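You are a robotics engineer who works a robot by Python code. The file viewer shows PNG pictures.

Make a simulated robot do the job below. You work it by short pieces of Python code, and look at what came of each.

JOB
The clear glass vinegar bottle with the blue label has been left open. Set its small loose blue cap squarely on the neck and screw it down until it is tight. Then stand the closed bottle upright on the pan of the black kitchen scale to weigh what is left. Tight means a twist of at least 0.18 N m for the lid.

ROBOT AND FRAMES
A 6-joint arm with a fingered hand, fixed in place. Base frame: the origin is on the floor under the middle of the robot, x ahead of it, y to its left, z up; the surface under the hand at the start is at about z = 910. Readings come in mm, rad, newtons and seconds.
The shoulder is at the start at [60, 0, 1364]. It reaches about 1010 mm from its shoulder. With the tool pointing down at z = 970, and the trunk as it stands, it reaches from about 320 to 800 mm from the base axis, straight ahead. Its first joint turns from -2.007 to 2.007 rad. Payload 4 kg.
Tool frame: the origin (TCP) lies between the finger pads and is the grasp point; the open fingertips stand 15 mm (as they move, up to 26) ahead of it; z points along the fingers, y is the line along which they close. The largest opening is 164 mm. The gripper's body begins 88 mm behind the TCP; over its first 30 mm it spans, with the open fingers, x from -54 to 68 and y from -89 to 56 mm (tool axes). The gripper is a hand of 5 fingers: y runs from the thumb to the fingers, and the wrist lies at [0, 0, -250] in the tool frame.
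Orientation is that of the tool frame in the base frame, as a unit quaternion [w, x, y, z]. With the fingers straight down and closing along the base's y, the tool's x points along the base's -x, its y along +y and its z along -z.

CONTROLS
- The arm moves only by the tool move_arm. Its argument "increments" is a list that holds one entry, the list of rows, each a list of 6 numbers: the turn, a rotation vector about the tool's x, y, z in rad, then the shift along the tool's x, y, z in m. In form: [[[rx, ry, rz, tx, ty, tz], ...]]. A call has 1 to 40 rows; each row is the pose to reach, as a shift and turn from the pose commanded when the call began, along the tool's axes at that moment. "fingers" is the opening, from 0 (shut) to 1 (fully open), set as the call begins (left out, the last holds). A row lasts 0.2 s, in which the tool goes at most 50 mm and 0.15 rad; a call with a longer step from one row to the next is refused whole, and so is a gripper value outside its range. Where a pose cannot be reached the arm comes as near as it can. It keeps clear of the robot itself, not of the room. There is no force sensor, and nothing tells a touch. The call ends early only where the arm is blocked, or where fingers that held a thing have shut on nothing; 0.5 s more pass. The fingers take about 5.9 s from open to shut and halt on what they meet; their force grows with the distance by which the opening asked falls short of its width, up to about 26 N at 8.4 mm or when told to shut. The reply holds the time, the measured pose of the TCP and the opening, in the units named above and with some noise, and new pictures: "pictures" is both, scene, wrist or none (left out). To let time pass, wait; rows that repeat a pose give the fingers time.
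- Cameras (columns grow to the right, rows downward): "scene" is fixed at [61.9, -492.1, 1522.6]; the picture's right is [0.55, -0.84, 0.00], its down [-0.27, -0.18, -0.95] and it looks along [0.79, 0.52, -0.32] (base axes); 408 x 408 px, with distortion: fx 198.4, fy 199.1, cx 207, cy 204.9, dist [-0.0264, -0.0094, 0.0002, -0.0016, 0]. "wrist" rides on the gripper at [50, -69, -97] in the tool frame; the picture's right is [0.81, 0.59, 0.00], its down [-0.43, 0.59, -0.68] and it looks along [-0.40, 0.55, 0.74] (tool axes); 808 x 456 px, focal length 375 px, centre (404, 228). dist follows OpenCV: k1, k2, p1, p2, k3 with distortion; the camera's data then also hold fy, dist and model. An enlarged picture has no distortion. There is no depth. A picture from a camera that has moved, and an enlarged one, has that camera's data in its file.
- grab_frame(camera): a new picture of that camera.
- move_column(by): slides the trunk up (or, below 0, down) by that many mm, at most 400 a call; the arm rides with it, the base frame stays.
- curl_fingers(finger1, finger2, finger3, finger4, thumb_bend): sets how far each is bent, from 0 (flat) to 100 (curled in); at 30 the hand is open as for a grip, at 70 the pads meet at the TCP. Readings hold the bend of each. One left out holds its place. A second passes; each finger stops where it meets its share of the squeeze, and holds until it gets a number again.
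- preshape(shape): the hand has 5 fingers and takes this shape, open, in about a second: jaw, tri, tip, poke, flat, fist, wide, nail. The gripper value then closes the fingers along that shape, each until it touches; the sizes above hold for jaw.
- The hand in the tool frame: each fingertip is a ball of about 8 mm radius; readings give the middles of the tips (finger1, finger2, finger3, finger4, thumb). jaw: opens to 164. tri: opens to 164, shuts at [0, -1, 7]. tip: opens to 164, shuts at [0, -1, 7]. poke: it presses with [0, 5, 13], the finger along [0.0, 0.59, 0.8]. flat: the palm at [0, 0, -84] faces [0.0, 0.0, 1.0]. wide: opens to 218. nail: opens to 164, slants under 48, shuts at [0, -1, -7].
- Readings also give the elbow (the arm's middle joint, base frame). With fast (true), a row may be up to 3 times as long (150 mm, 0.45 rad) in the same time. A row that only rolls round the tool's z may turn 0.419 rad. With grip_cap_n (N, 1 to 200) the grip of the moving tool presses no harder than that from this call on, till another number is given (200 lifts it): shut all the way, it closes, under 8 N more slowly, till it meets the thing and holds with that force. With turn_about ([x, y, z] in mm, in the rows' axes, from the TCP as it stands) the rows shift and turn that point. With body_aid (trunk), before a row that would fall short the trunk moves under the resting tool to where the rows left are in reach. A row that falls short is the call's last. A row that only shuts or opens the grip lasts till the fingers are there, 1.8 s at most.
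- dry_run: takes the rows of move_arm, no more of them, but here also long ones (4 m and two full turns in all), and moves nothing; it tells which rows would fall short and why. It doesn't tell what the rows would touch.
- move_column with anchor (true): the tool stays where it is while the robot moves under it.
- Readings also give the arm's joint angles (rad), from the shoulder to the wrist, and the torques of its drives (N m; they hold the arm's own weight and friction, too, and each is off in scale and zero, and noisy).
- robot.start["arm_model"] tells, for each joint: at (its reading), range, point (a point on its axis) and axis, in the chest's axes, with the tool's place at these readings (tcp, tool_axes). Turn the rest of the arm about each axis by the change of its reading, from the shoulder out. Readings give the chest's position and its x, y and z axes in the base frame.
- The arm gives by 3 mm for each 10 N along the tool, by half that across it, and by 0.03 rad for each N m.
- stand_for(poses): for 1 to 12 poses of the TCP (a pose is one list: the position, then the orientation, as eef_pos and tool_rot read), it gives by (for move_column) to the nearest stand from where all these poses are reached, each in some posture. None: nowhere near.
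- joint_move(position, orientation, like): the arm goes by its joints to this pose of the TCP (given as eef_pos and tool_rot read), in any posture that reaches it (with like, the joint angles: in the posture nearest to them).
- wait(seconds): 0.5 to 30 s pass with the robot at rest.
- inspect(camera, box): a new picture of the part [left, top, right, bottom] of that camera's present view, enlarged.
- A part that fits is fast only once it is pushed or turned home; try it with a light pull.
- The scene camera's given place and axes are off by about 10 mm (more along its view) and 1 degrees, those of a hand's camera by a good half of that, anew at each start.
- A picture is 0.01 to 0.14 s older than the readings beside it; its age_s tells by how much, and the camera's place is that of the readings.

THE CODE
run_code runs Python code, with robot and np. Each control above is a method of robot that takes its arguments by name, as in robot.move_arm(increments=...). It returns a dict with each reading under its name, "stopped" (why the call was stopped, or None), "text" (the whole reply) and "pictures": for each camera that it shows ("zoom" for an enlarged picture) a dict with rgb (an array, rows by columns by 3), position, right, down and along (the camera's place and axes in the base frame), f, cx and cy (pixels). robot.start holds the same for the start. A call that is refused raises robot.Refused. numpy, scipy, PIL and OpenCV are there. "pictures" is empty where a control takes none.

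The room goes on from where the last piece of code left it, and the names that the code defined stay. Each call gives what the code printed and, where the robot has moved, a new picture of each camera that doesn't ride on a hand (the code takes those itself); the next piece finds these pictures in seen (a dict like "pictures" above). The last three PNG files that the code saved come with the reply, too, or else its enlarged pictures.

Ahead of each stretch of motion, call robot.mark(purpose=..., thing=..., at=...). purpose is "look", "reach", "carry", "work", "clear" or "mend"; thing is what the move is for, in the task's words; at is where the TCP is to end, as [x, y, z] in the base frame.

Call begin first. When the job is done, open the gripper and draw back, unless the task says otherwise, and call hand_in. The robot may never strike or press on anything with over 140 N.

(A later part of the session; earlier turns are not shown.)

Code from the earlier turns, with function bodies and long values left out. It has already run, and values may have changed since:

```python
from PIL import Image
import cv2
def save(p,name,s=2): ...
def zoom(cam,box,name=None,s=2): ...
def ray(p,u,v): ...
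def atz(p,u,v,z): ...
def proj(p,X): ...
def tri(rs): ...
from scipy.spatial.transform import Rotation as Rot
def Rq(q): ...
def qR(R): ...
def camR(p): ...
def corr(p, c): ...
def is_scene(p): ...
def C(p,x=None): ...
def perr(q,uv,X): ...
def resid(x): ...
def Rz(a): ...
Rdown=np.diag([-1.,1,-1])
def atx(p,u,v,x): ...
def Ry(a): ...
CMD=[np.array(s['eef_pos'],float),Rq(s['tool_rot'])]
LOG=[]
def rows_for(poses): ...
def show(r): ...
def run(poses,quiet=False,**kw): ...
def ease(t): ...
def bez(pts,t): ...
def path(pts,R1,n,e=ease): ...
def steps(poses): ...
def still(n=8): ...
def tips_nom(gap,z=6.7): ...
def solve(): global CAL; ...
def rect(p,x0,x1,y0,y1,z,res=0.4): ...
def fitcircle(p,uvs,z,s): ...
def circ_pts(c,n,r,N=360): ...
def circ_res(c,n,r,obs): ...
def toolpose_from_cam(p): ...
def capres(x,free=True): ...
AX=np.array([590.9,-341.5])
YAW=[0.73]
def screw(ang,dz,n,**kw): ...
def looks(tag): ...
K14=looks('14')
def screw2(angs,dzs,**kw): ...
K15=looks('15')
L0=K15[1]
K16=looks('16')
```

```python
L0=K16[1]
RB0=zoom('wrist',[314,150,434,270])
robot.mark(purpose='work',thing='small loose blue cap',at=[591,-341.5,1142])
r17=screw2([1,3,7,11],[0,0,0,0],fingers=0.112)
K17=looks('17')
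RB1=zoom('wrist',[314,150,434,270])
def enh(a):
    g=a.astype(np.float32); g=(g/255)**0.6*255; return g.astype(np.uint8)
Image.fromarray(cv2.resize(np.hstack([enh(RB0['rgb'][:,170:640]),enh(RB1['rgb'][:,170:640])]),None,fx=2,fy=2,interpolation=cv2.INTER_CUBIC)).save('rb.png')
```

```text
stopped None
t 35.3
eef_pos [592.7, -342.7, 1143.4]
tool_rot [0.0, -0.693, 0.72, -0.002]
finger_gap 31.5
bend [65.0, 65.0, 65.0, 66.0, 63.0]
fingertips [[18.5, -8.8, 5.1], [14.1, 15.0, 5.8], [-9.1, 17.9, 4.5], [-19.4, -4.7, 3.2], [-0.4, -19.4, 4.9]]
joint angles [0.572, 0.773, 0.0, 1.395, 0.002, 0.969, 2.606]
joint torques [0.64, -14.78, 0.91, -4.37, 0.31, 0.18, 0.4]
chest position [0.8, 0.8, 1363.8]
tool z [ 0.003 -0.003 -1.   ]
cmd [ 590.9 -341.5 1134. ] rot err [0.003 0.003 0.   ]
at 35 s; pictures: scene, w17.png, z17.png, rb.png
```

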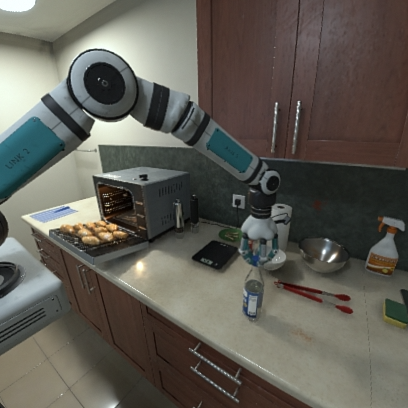

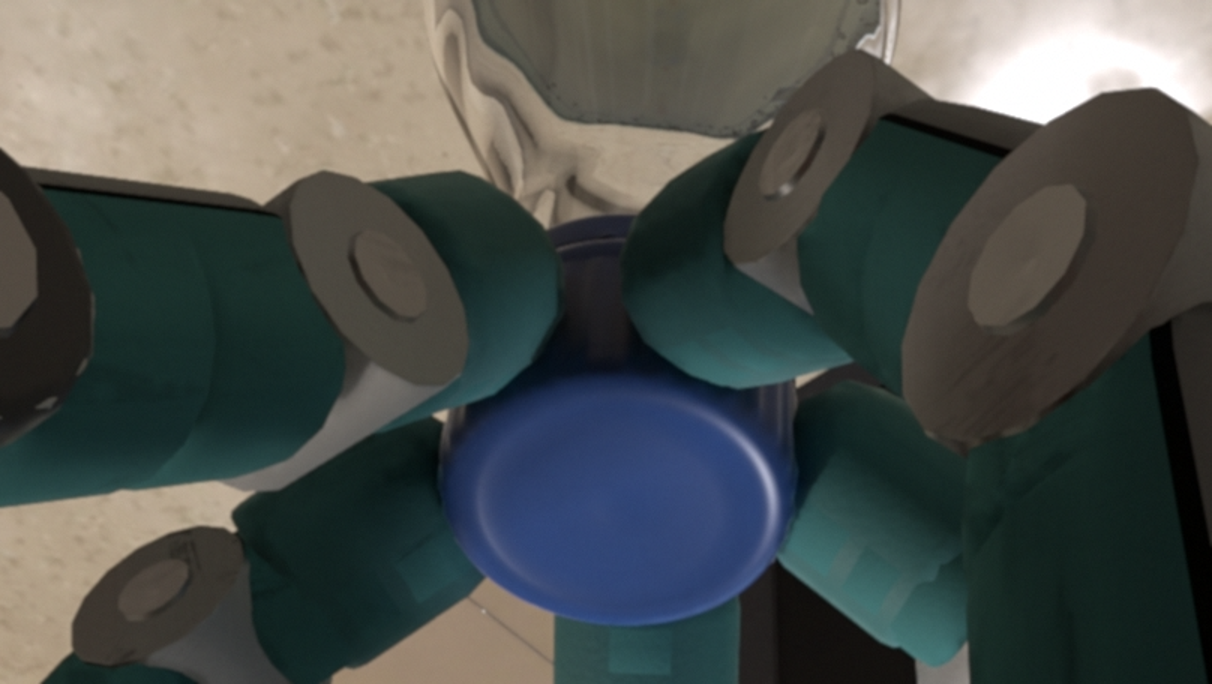

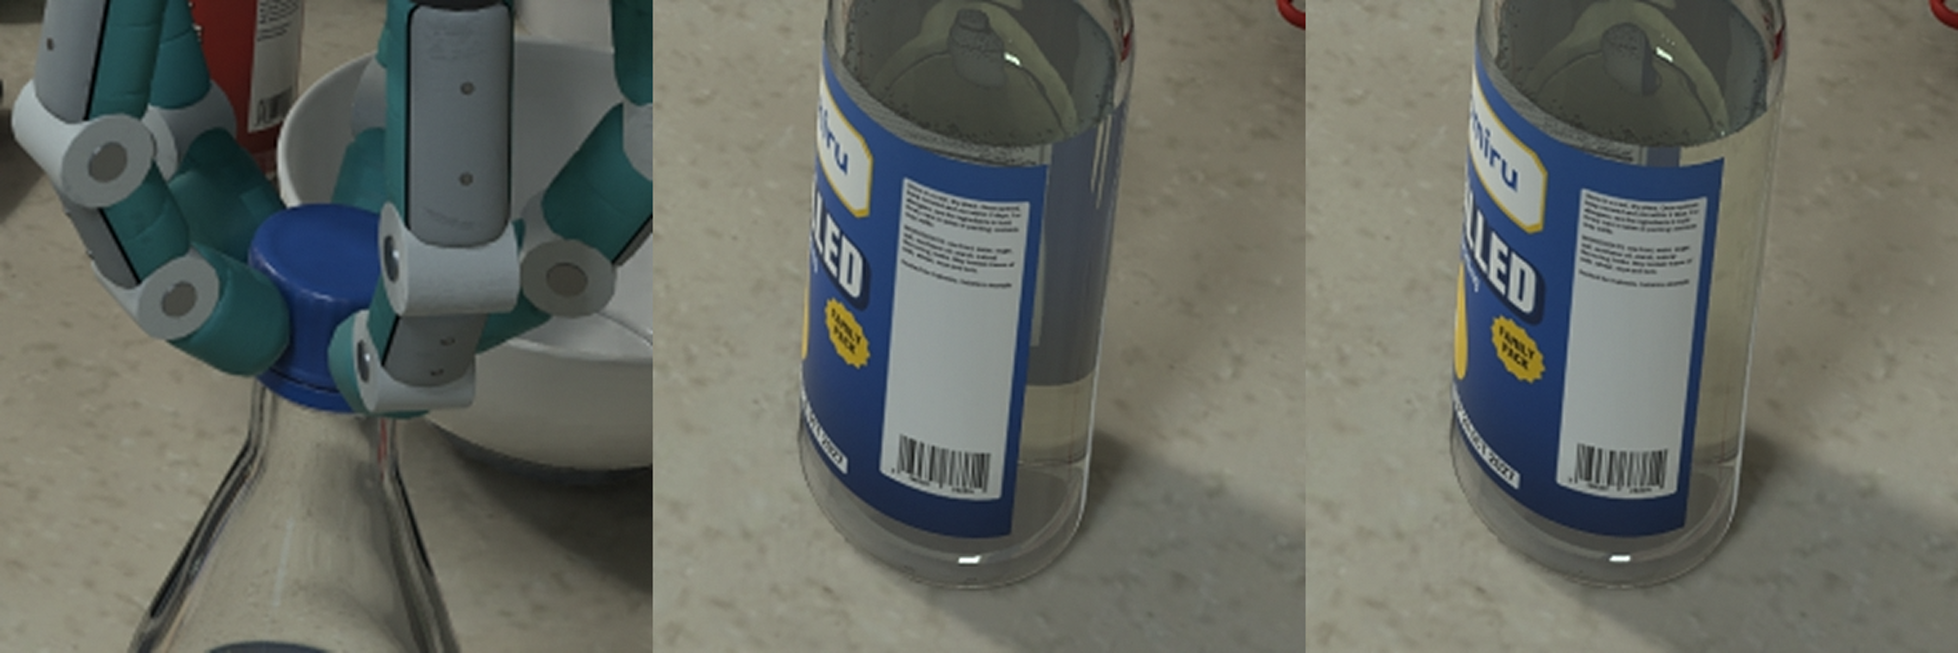

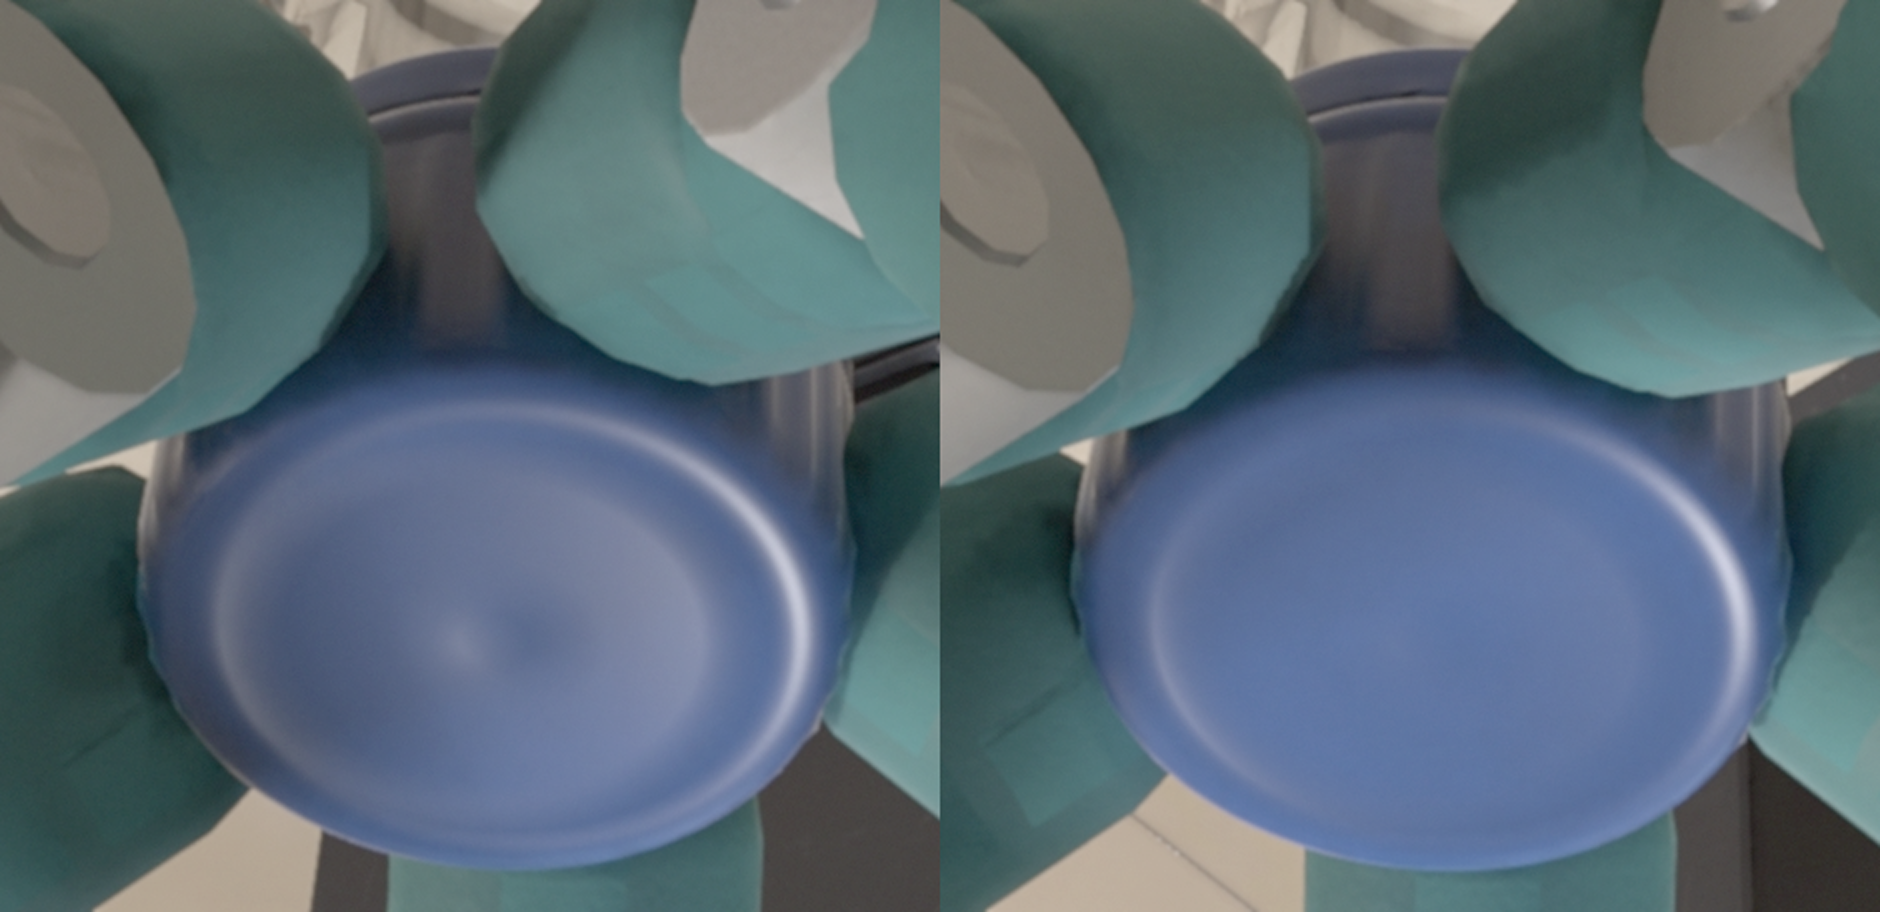

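```python
L0=K17[1]
robot.mark(purpose='work',thing='small loose blue cap',at=[591,-341.5,1142])
r18=screw2([0.5,2,5,8,10.5,12],[-2,-3.8,-3.8,-3.8,-3.8,-3.8])
K18=looks('18')
```

```text
stopped None
t 36.9
eef_pos [592.0, -341.6, 1142.7]
tool_rot [0.004, -0.612, 0.791, -0.002]
finger_gap 31.7
bend [65.0, 65.0, 65.0, 65.0, 63.0]
fingertips [[18.1, -7.6, 4.3], [13.0, 15.5, 3.7], [-10.7, 18.6, 5.1], [-19.4, -4.7, 3.2], [0.1, -19.1, 5.4]]
joint angles [0.574, 0.777, 0.0, 1.393, 0.009, 0.967, 2.813]
joint torques [1.94, -10.11, 0.95, -1.75, -0.04, 0.04, 0.24]
chest position [-0.3, 1.7, 1363.9]
tool z [ 0.009  0.002 -1.   ]
cmd [ 590.9 -341.5 1130.2] rot err [ 0.008 -0.004  0.006]
at 37 s; pictures: scene, w18.png, z18.png
```

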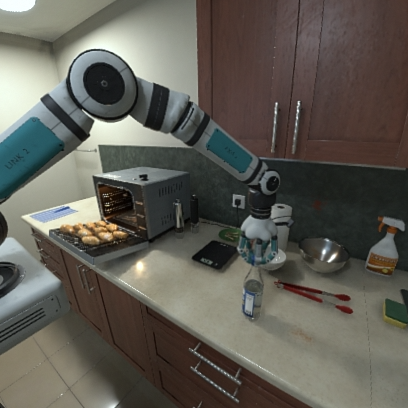

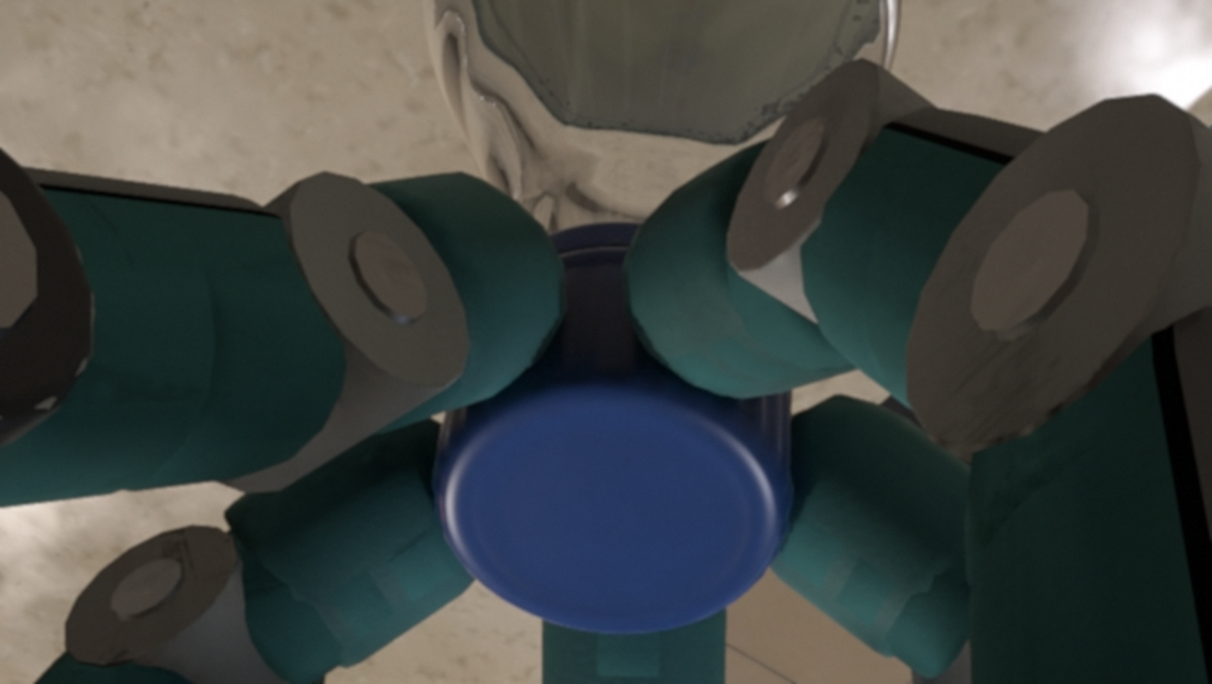

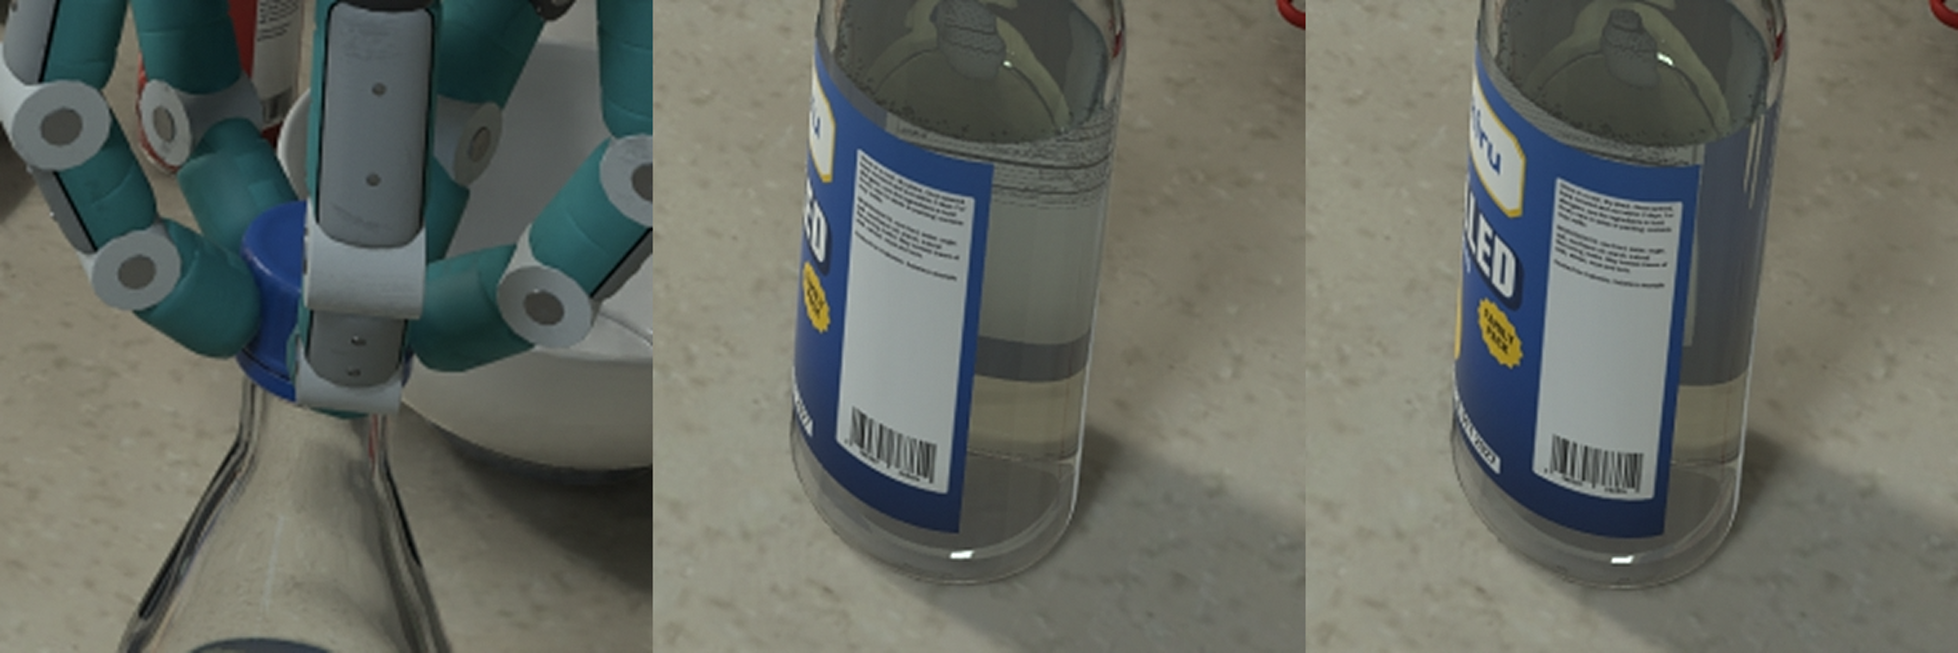

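```python
print(r18['text'])
print(robot.dry_run(increments=[[[0,0,float(np.radians(a)),0,0,0] for a in (2,4,6,8,10,12)]])['text'])
ims=[K14[1],K15[1],K16[1],K17[1],K18[1]]
Image.fromarray(cv2.resize(np.hstack([k['rgb'][230:390,70:300] for k in ims]),None,fx=1.7,fy=1.7,interpolation=cv2.INTER_CUBIC)).save('seq.png')
Image.fromarray(np.vstack([np.hstack([enh(k[2]['rgb'][110:456,230:600]) for k in (K14,K15,K16)]),np.hstack([enh(k[2]['rgb'][110:456,230:600]) for k in (K17,K18,K18)])])).resize((1665,1038),Image.BICUBIC).save('seqw.png')
```

```text
t: 36.9
eef_pos: [592.0, -341.6, 1142.7]
tool_rot: [0.004, -0.612, 0.791, -0.002]
finger_gap: 31.7
shape: jaw
bend: [65.0, 65.0, 65.0, 65.0, 63.0]
fingertips: [[18.1, -7.6, 4.3], [13.0, 15.5, 3.7], [-10.7, 18.6, 5.1], [-19.4, -4.7, 3.2], [0.1, -19.1, 5.4]]
joint angles: [0.574, 0.777, 0.0, 1.393, 0.009, 0.967, 2.813]
joint torques: [1.94, -10.11, 0.95, -1.75, -0.04, 0.04, 0.24]
elbow: [289.0, -148.5, 1588.6]
joints allow a turn about the tool's z of: [0.175, -5.76]
trunk travel left (down, up): [-892.0, 98.0]
chest position: [-0.3, 1.7, 1363.9]
chest axes: [[1.0, 0.0, 0.0], [0.0, 1.0, -0.0006], [0.0, 0.0006, 1.0]]
every row is in reach
fingertips at the last pose, as now bent (base frame): [[590.0, -362.0, 1127.0], [571.0, -347.0, 1127.0], [580.0, -324.0, 1126.0], [604.0, -327.0, 1127.0], [608.0, -350.0, 1126.0]]
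at 37 s; pictures: scene, seq.png, seqw.png
```

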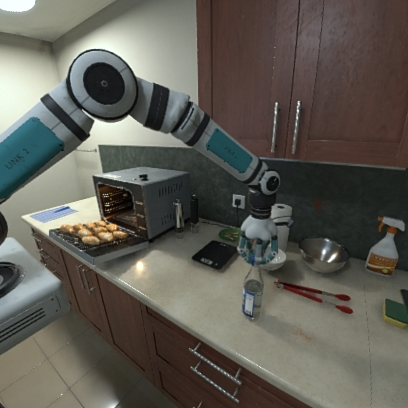

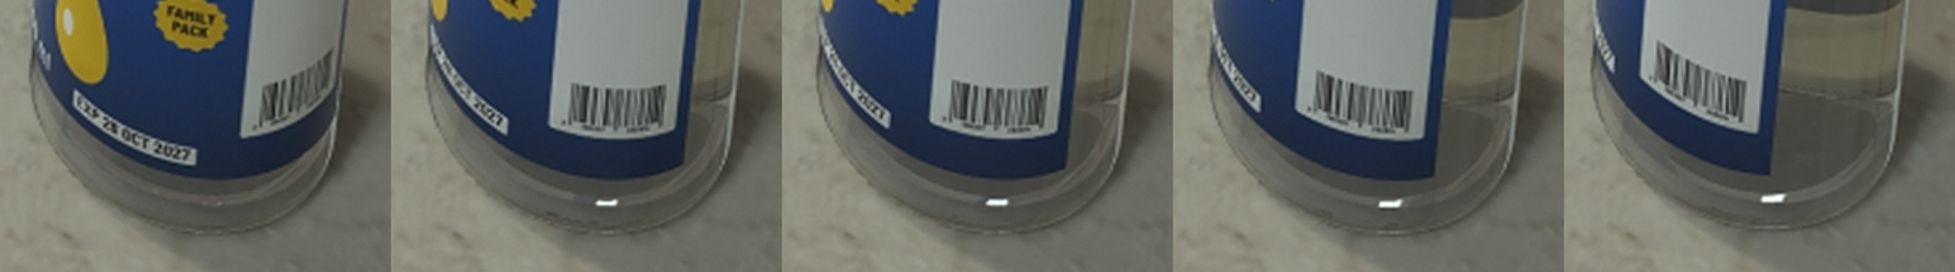

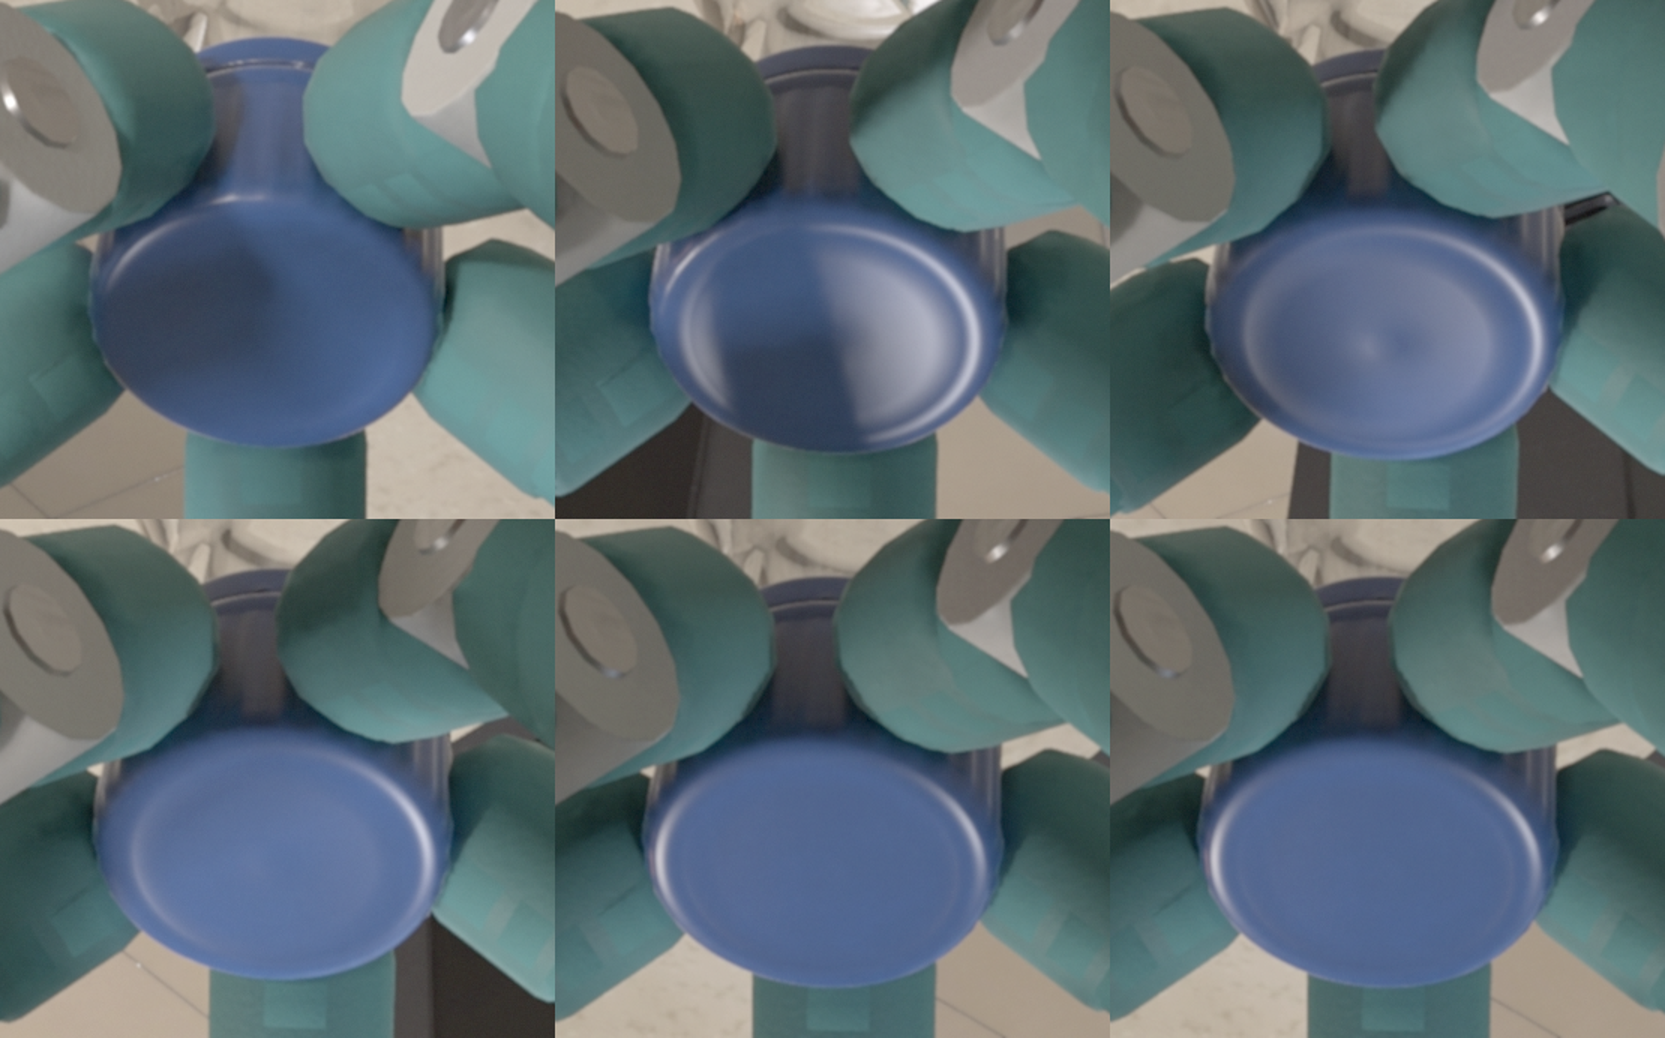

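```python
L0=K18[1]
robot.mark(purpose='work',thing='small loose blue cap',at=[591,-341.5,1142])
r19=screw2([4.5,9],[0,0],pictures='wrist')
for i in range(2):
    x=robot.wait(seconds=0.5); print(x['t'],x['joint torques'],x['fingertips'],x['tool_rot'])
K19=looks('19')
wa=r19['pictures']['wrist']['rgb']; wb=robot.grab_frame(camera='wrist')['pictures']['wrist']['rgb']
Image.fromarray(np.hstack([wa[140:320,290:460],wb[140:320,290:460]])).resize((1700,900),Image.BICUBIC).save('cmp.png')
```

```text
stopped None
t 37.6
eef_pos [592.3, -341.8, 1142.6]
tool_rot [0.002, -0.551, 0.835, -0.003]
finger_gap 31.8
bend [65.0, 65.0, 65.0, 66.0, 63.0]
fingertips [[17.8, -10.6, 4.2], [14.7, 14.2, 3.7], [-9.1, 18.8, 3.8], [-18.9, -3.2, 3.6], [0.1, -19.1, 5.4]]
joint angles [0.572, 0.777, 0.0, 1.391, 0.002, 0.967, 2.971]
joint torques [1.52, -11.19, 0.92, -2.23, -0.28, 0.23, 0.22]
chest position [-0.1, 1.8, 1363.8]
tool z [ 0.007 -0.003 -1.   ]
cmd [ 590.9 -341.5 1130.2] rot err [ 0.007 -0.    -0.   ]
38.1 [2.0, -10.9, 0.98, -2.54, -0.22, 0.15, 0.2] [[17.8, -10.6, 4.2], [14.7, 14.2, 3.7], [-9.1, 18.8, 3.8], [-18.9, -3.2, 3.6], [0.1, -19.1, 5.4]] [0.003, -0.55, 0.835, -0.003]
38.6 [1.83, -10.97, 0.93, -2.53, -0.21, 0.14, 0.17] [[17.8, -10.6, 4.2], [14.7, 14.2, 3.7], [-9.1, 18.8, 3.8], [-18.9, -3.2, 3.6], [0.1, -19.1, 5.4]] [0.003, -0.55, 0.835, -0.003]
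at 39 s; pictures: scene, w19.png, z19.png, cmp.png
```

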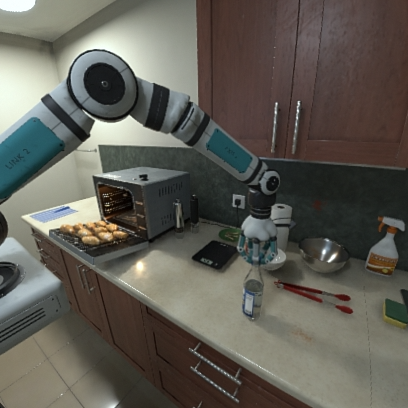

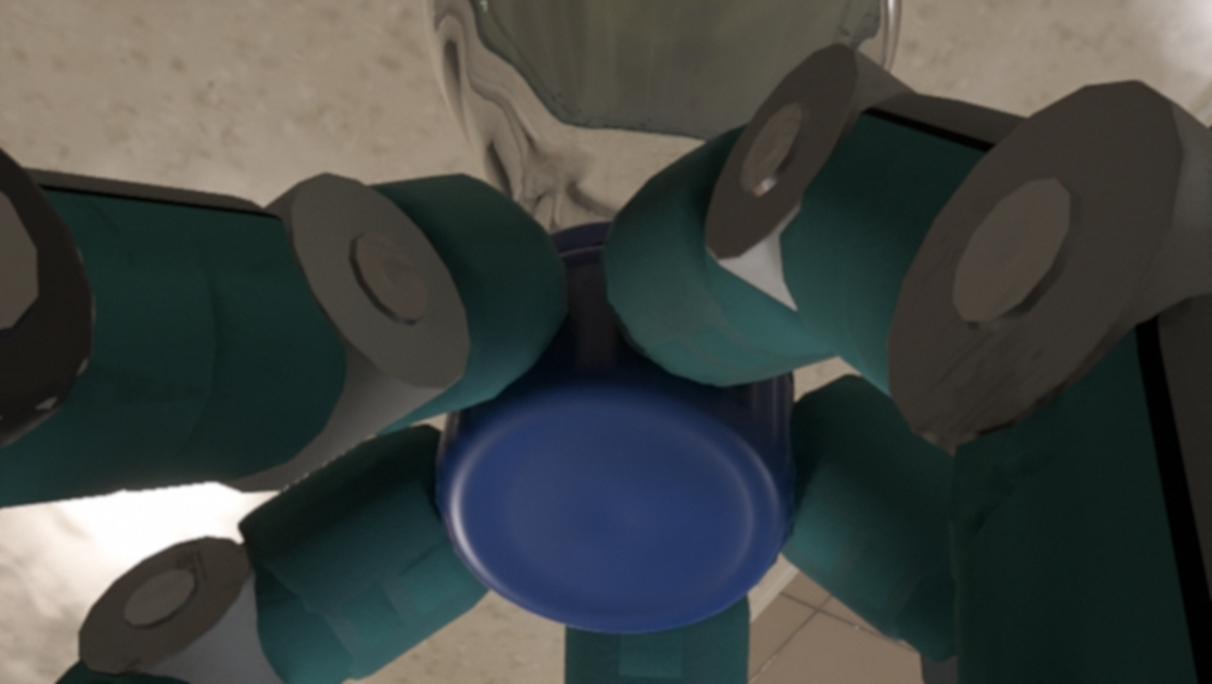

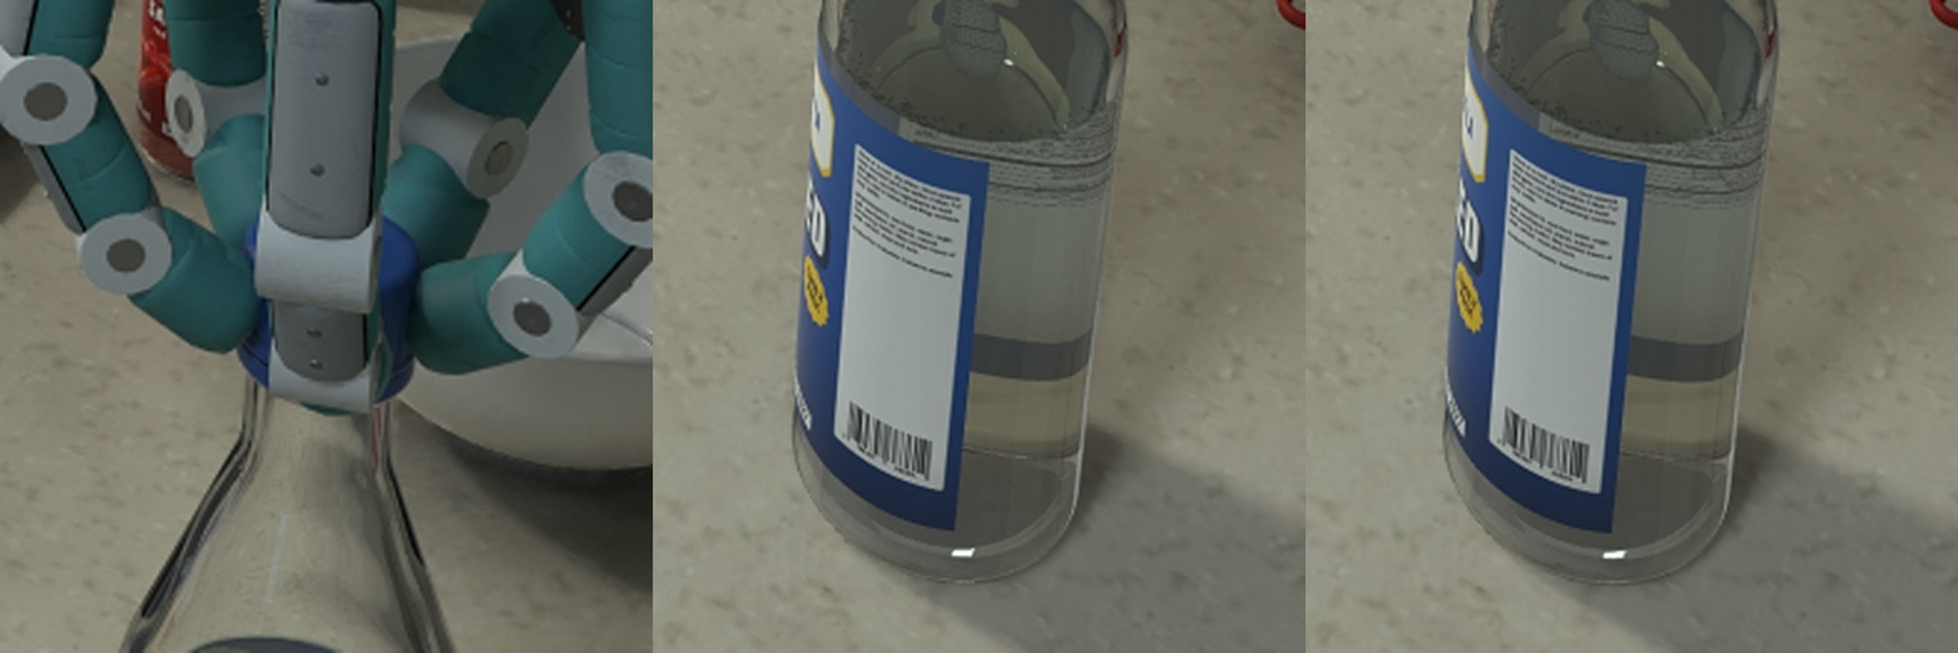

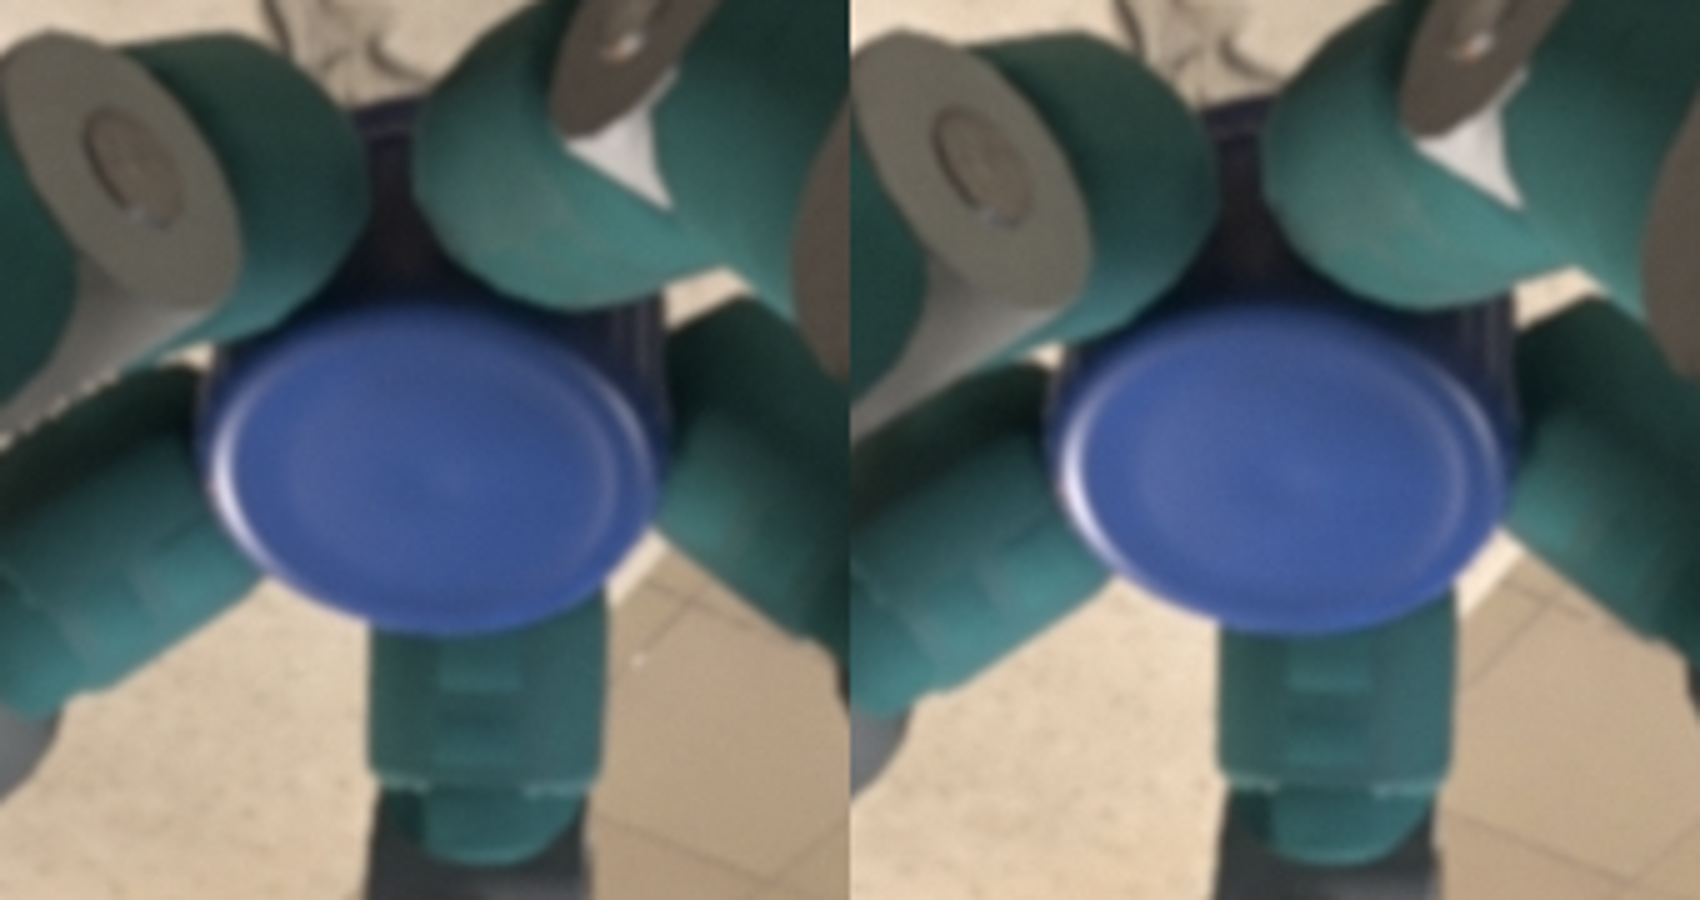

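```python
L0=K19[1]
robot.mark(purpose='work',thing='small loose blue cap',at=[591,-341.5,1143])
r20=screw2([0,0,0,0],[3.5,7.5,10.8,11.8])
K20=looks('20')
```

```text
stopped None
t 39.8
eef_pos [590.5, -342.6, 1141.7]
tool_rot [0.002, -0.55, 0.835, 0.001]
finger_gap 31.3
bend [65.0, 65.0, 65.0, 66.0, 63.0]
fingertips [[18.1, -9.2, 4.9], [14.9, 14.7, 4.1], [-9.1, 17.9, 3.7], [-19.2, -3.1, 4.0], [0.1, -19.1, 5.4]]
joint angles [0.574, 0.77, 0.0, 1.398, 0.005, 0.974, 2.969]
joint torques [1.87, -22.99, 1.08, -9.39, -0.05, 0.33, 0.14]
chest position [1.4, -0.9, 1362.8]
tool z [ 0.002  0.004 -1.   ]
cmd [ 590.9 -341.5 1142. ] rot err [ 0.001 -0.004  0.001]
at 40 s; pictures: scene, w20.png, z20.png
```

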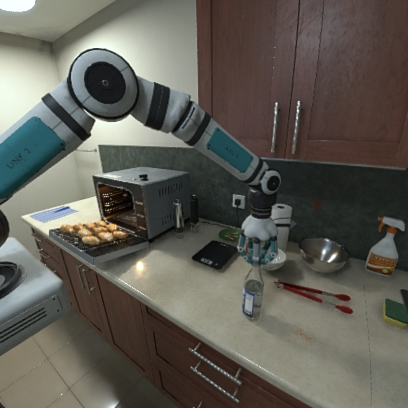

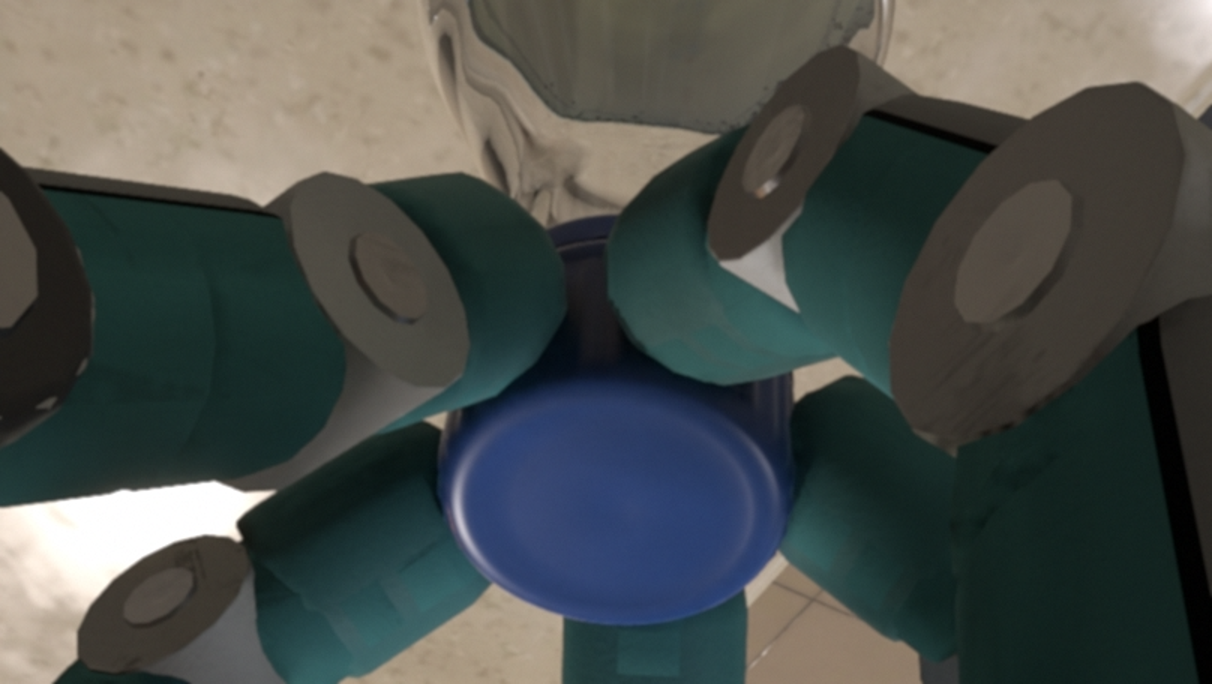

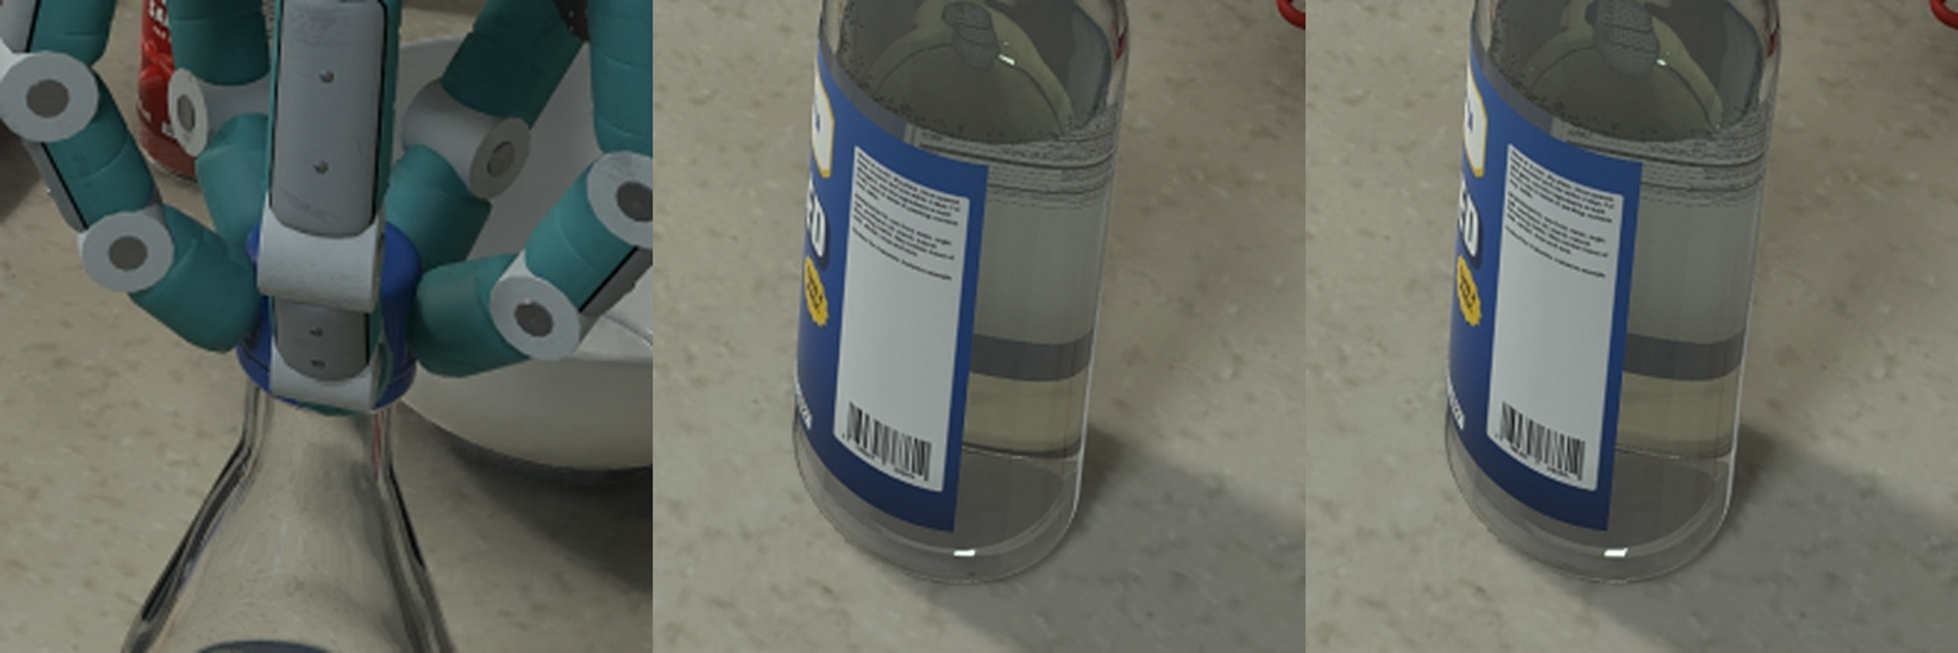

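```python
robot.mark(purpose='reach',thing='small loose blue cap',at=[591,-341.5,1143])
L0=K20[1]
r=robot.preshape(shape='tri'); show(r)
Zo=zoom('scene',[244,250,268,274],'zo.png',2.5)
Wo=zoom('wrist',[314,150,434,270],'wo.png',1.5)
```

```text
stopped None
t 40.7
eef_pos [591.1, -341.8, 1141.7]
tool_rot [0.001, -0.552, 0.834, 0.001]
finger_gap 152.2
bend [8.0, 34.0, 32.0, 11.0, 33.0]
fingertips [[109.9, -34.7, -8.5], [48.5, 66.5, 8.5], [-50.1, 68.6, 7.8], [-107.9, -35.2, -6.0], [-1.1, -82.4, 8.4]]
joint angles [0.576, 0.771, 0.0, 1.398, 0.007, 0.974, 2.965]
joint torques [1.45, -25.43, 0.94, -10.41, 0.05, 0.16, 0.1]
chest position [1.5, -1.1, 1362.8]
tool z [ 0.001  0.003 -1.   ]
at 41 s; pictures: scene, zo.png, wo.png
```

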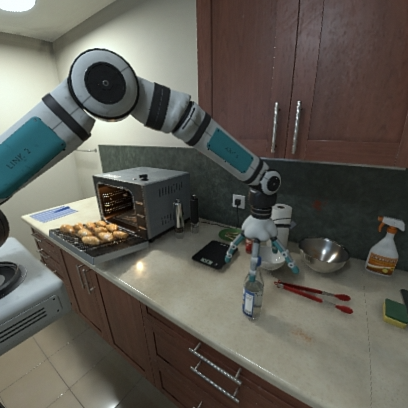

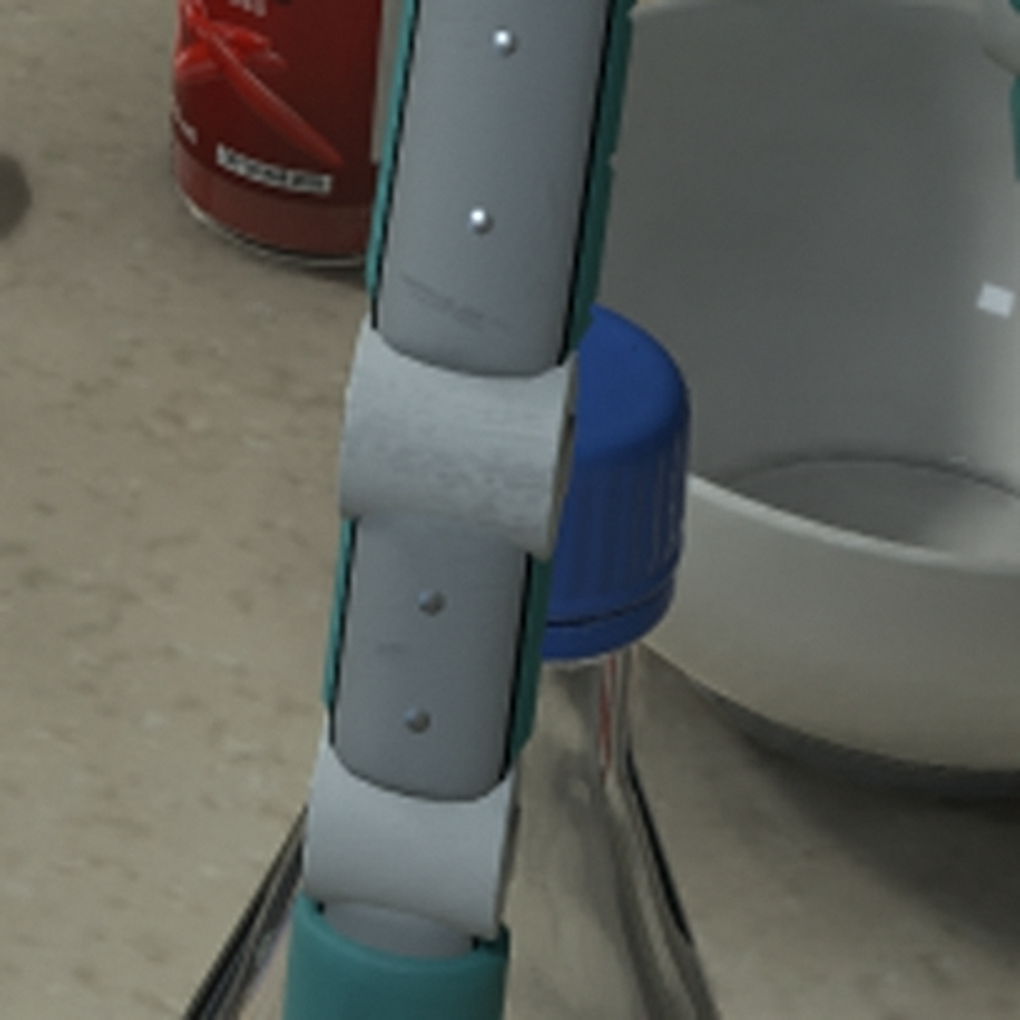

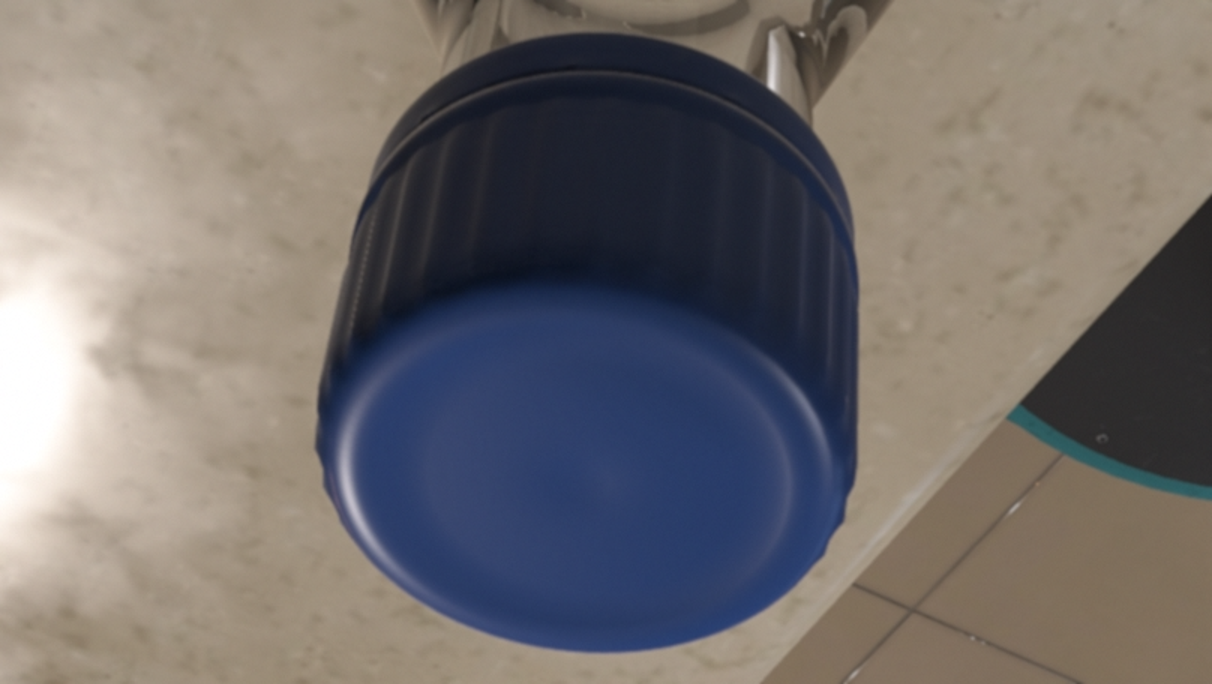

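```python
print(atz(C(Wo),590/1.5,470/1.5,1145.3), toolpose_from_cam(Wo)[0])
n=20
e=[ease(i/n) for i in range(1,n+1)]
r21=screw2([-125*t for t in e],[2.3*t for t in e],fingers=0.26)
Zo=zoom('scene',[242,248,270,276],'zo.png',2.5)
Wo2=zoom('wrist',[294,140,454,280],'wo.png',1.5)
```

```text
[ 591.758 -342.087 1145.3  ] [ 591.11  -343.434 1143.351]
stopped None
t 45.4
eef_pos [591.6, -341.1, 1144.6]
tool_rot [-0.002, 0.995, 0.101, 0.0]
finger_gap 41.7
bend [0.0, 60.0, 60.0, 0.0, 60.0]
fingertips [[111.0, -36.0, -9.8], [17.5, 23.7, 6.9], [-16.4, 23.4, 5.7], [-112.3, -36.5, -9.4], [0.2, -29.3, 8.0]]
joint angles [0.574, 0.768, 0.0, 1.395, 0.007, 0.979, 0.789]
joint torques [0.88, -24.33, 0.87, -10.8, 0.07, 0.25, 0.16]
chest position [1.4, -1.1, 1362.9]
tool z [-0.     0.004 -1.   ]
cmd [ 590.9 -341.5 1144.3] rot err [0.004 0.    0.004]
at 45 s; pictures: scene, zo.png, wo.png
```

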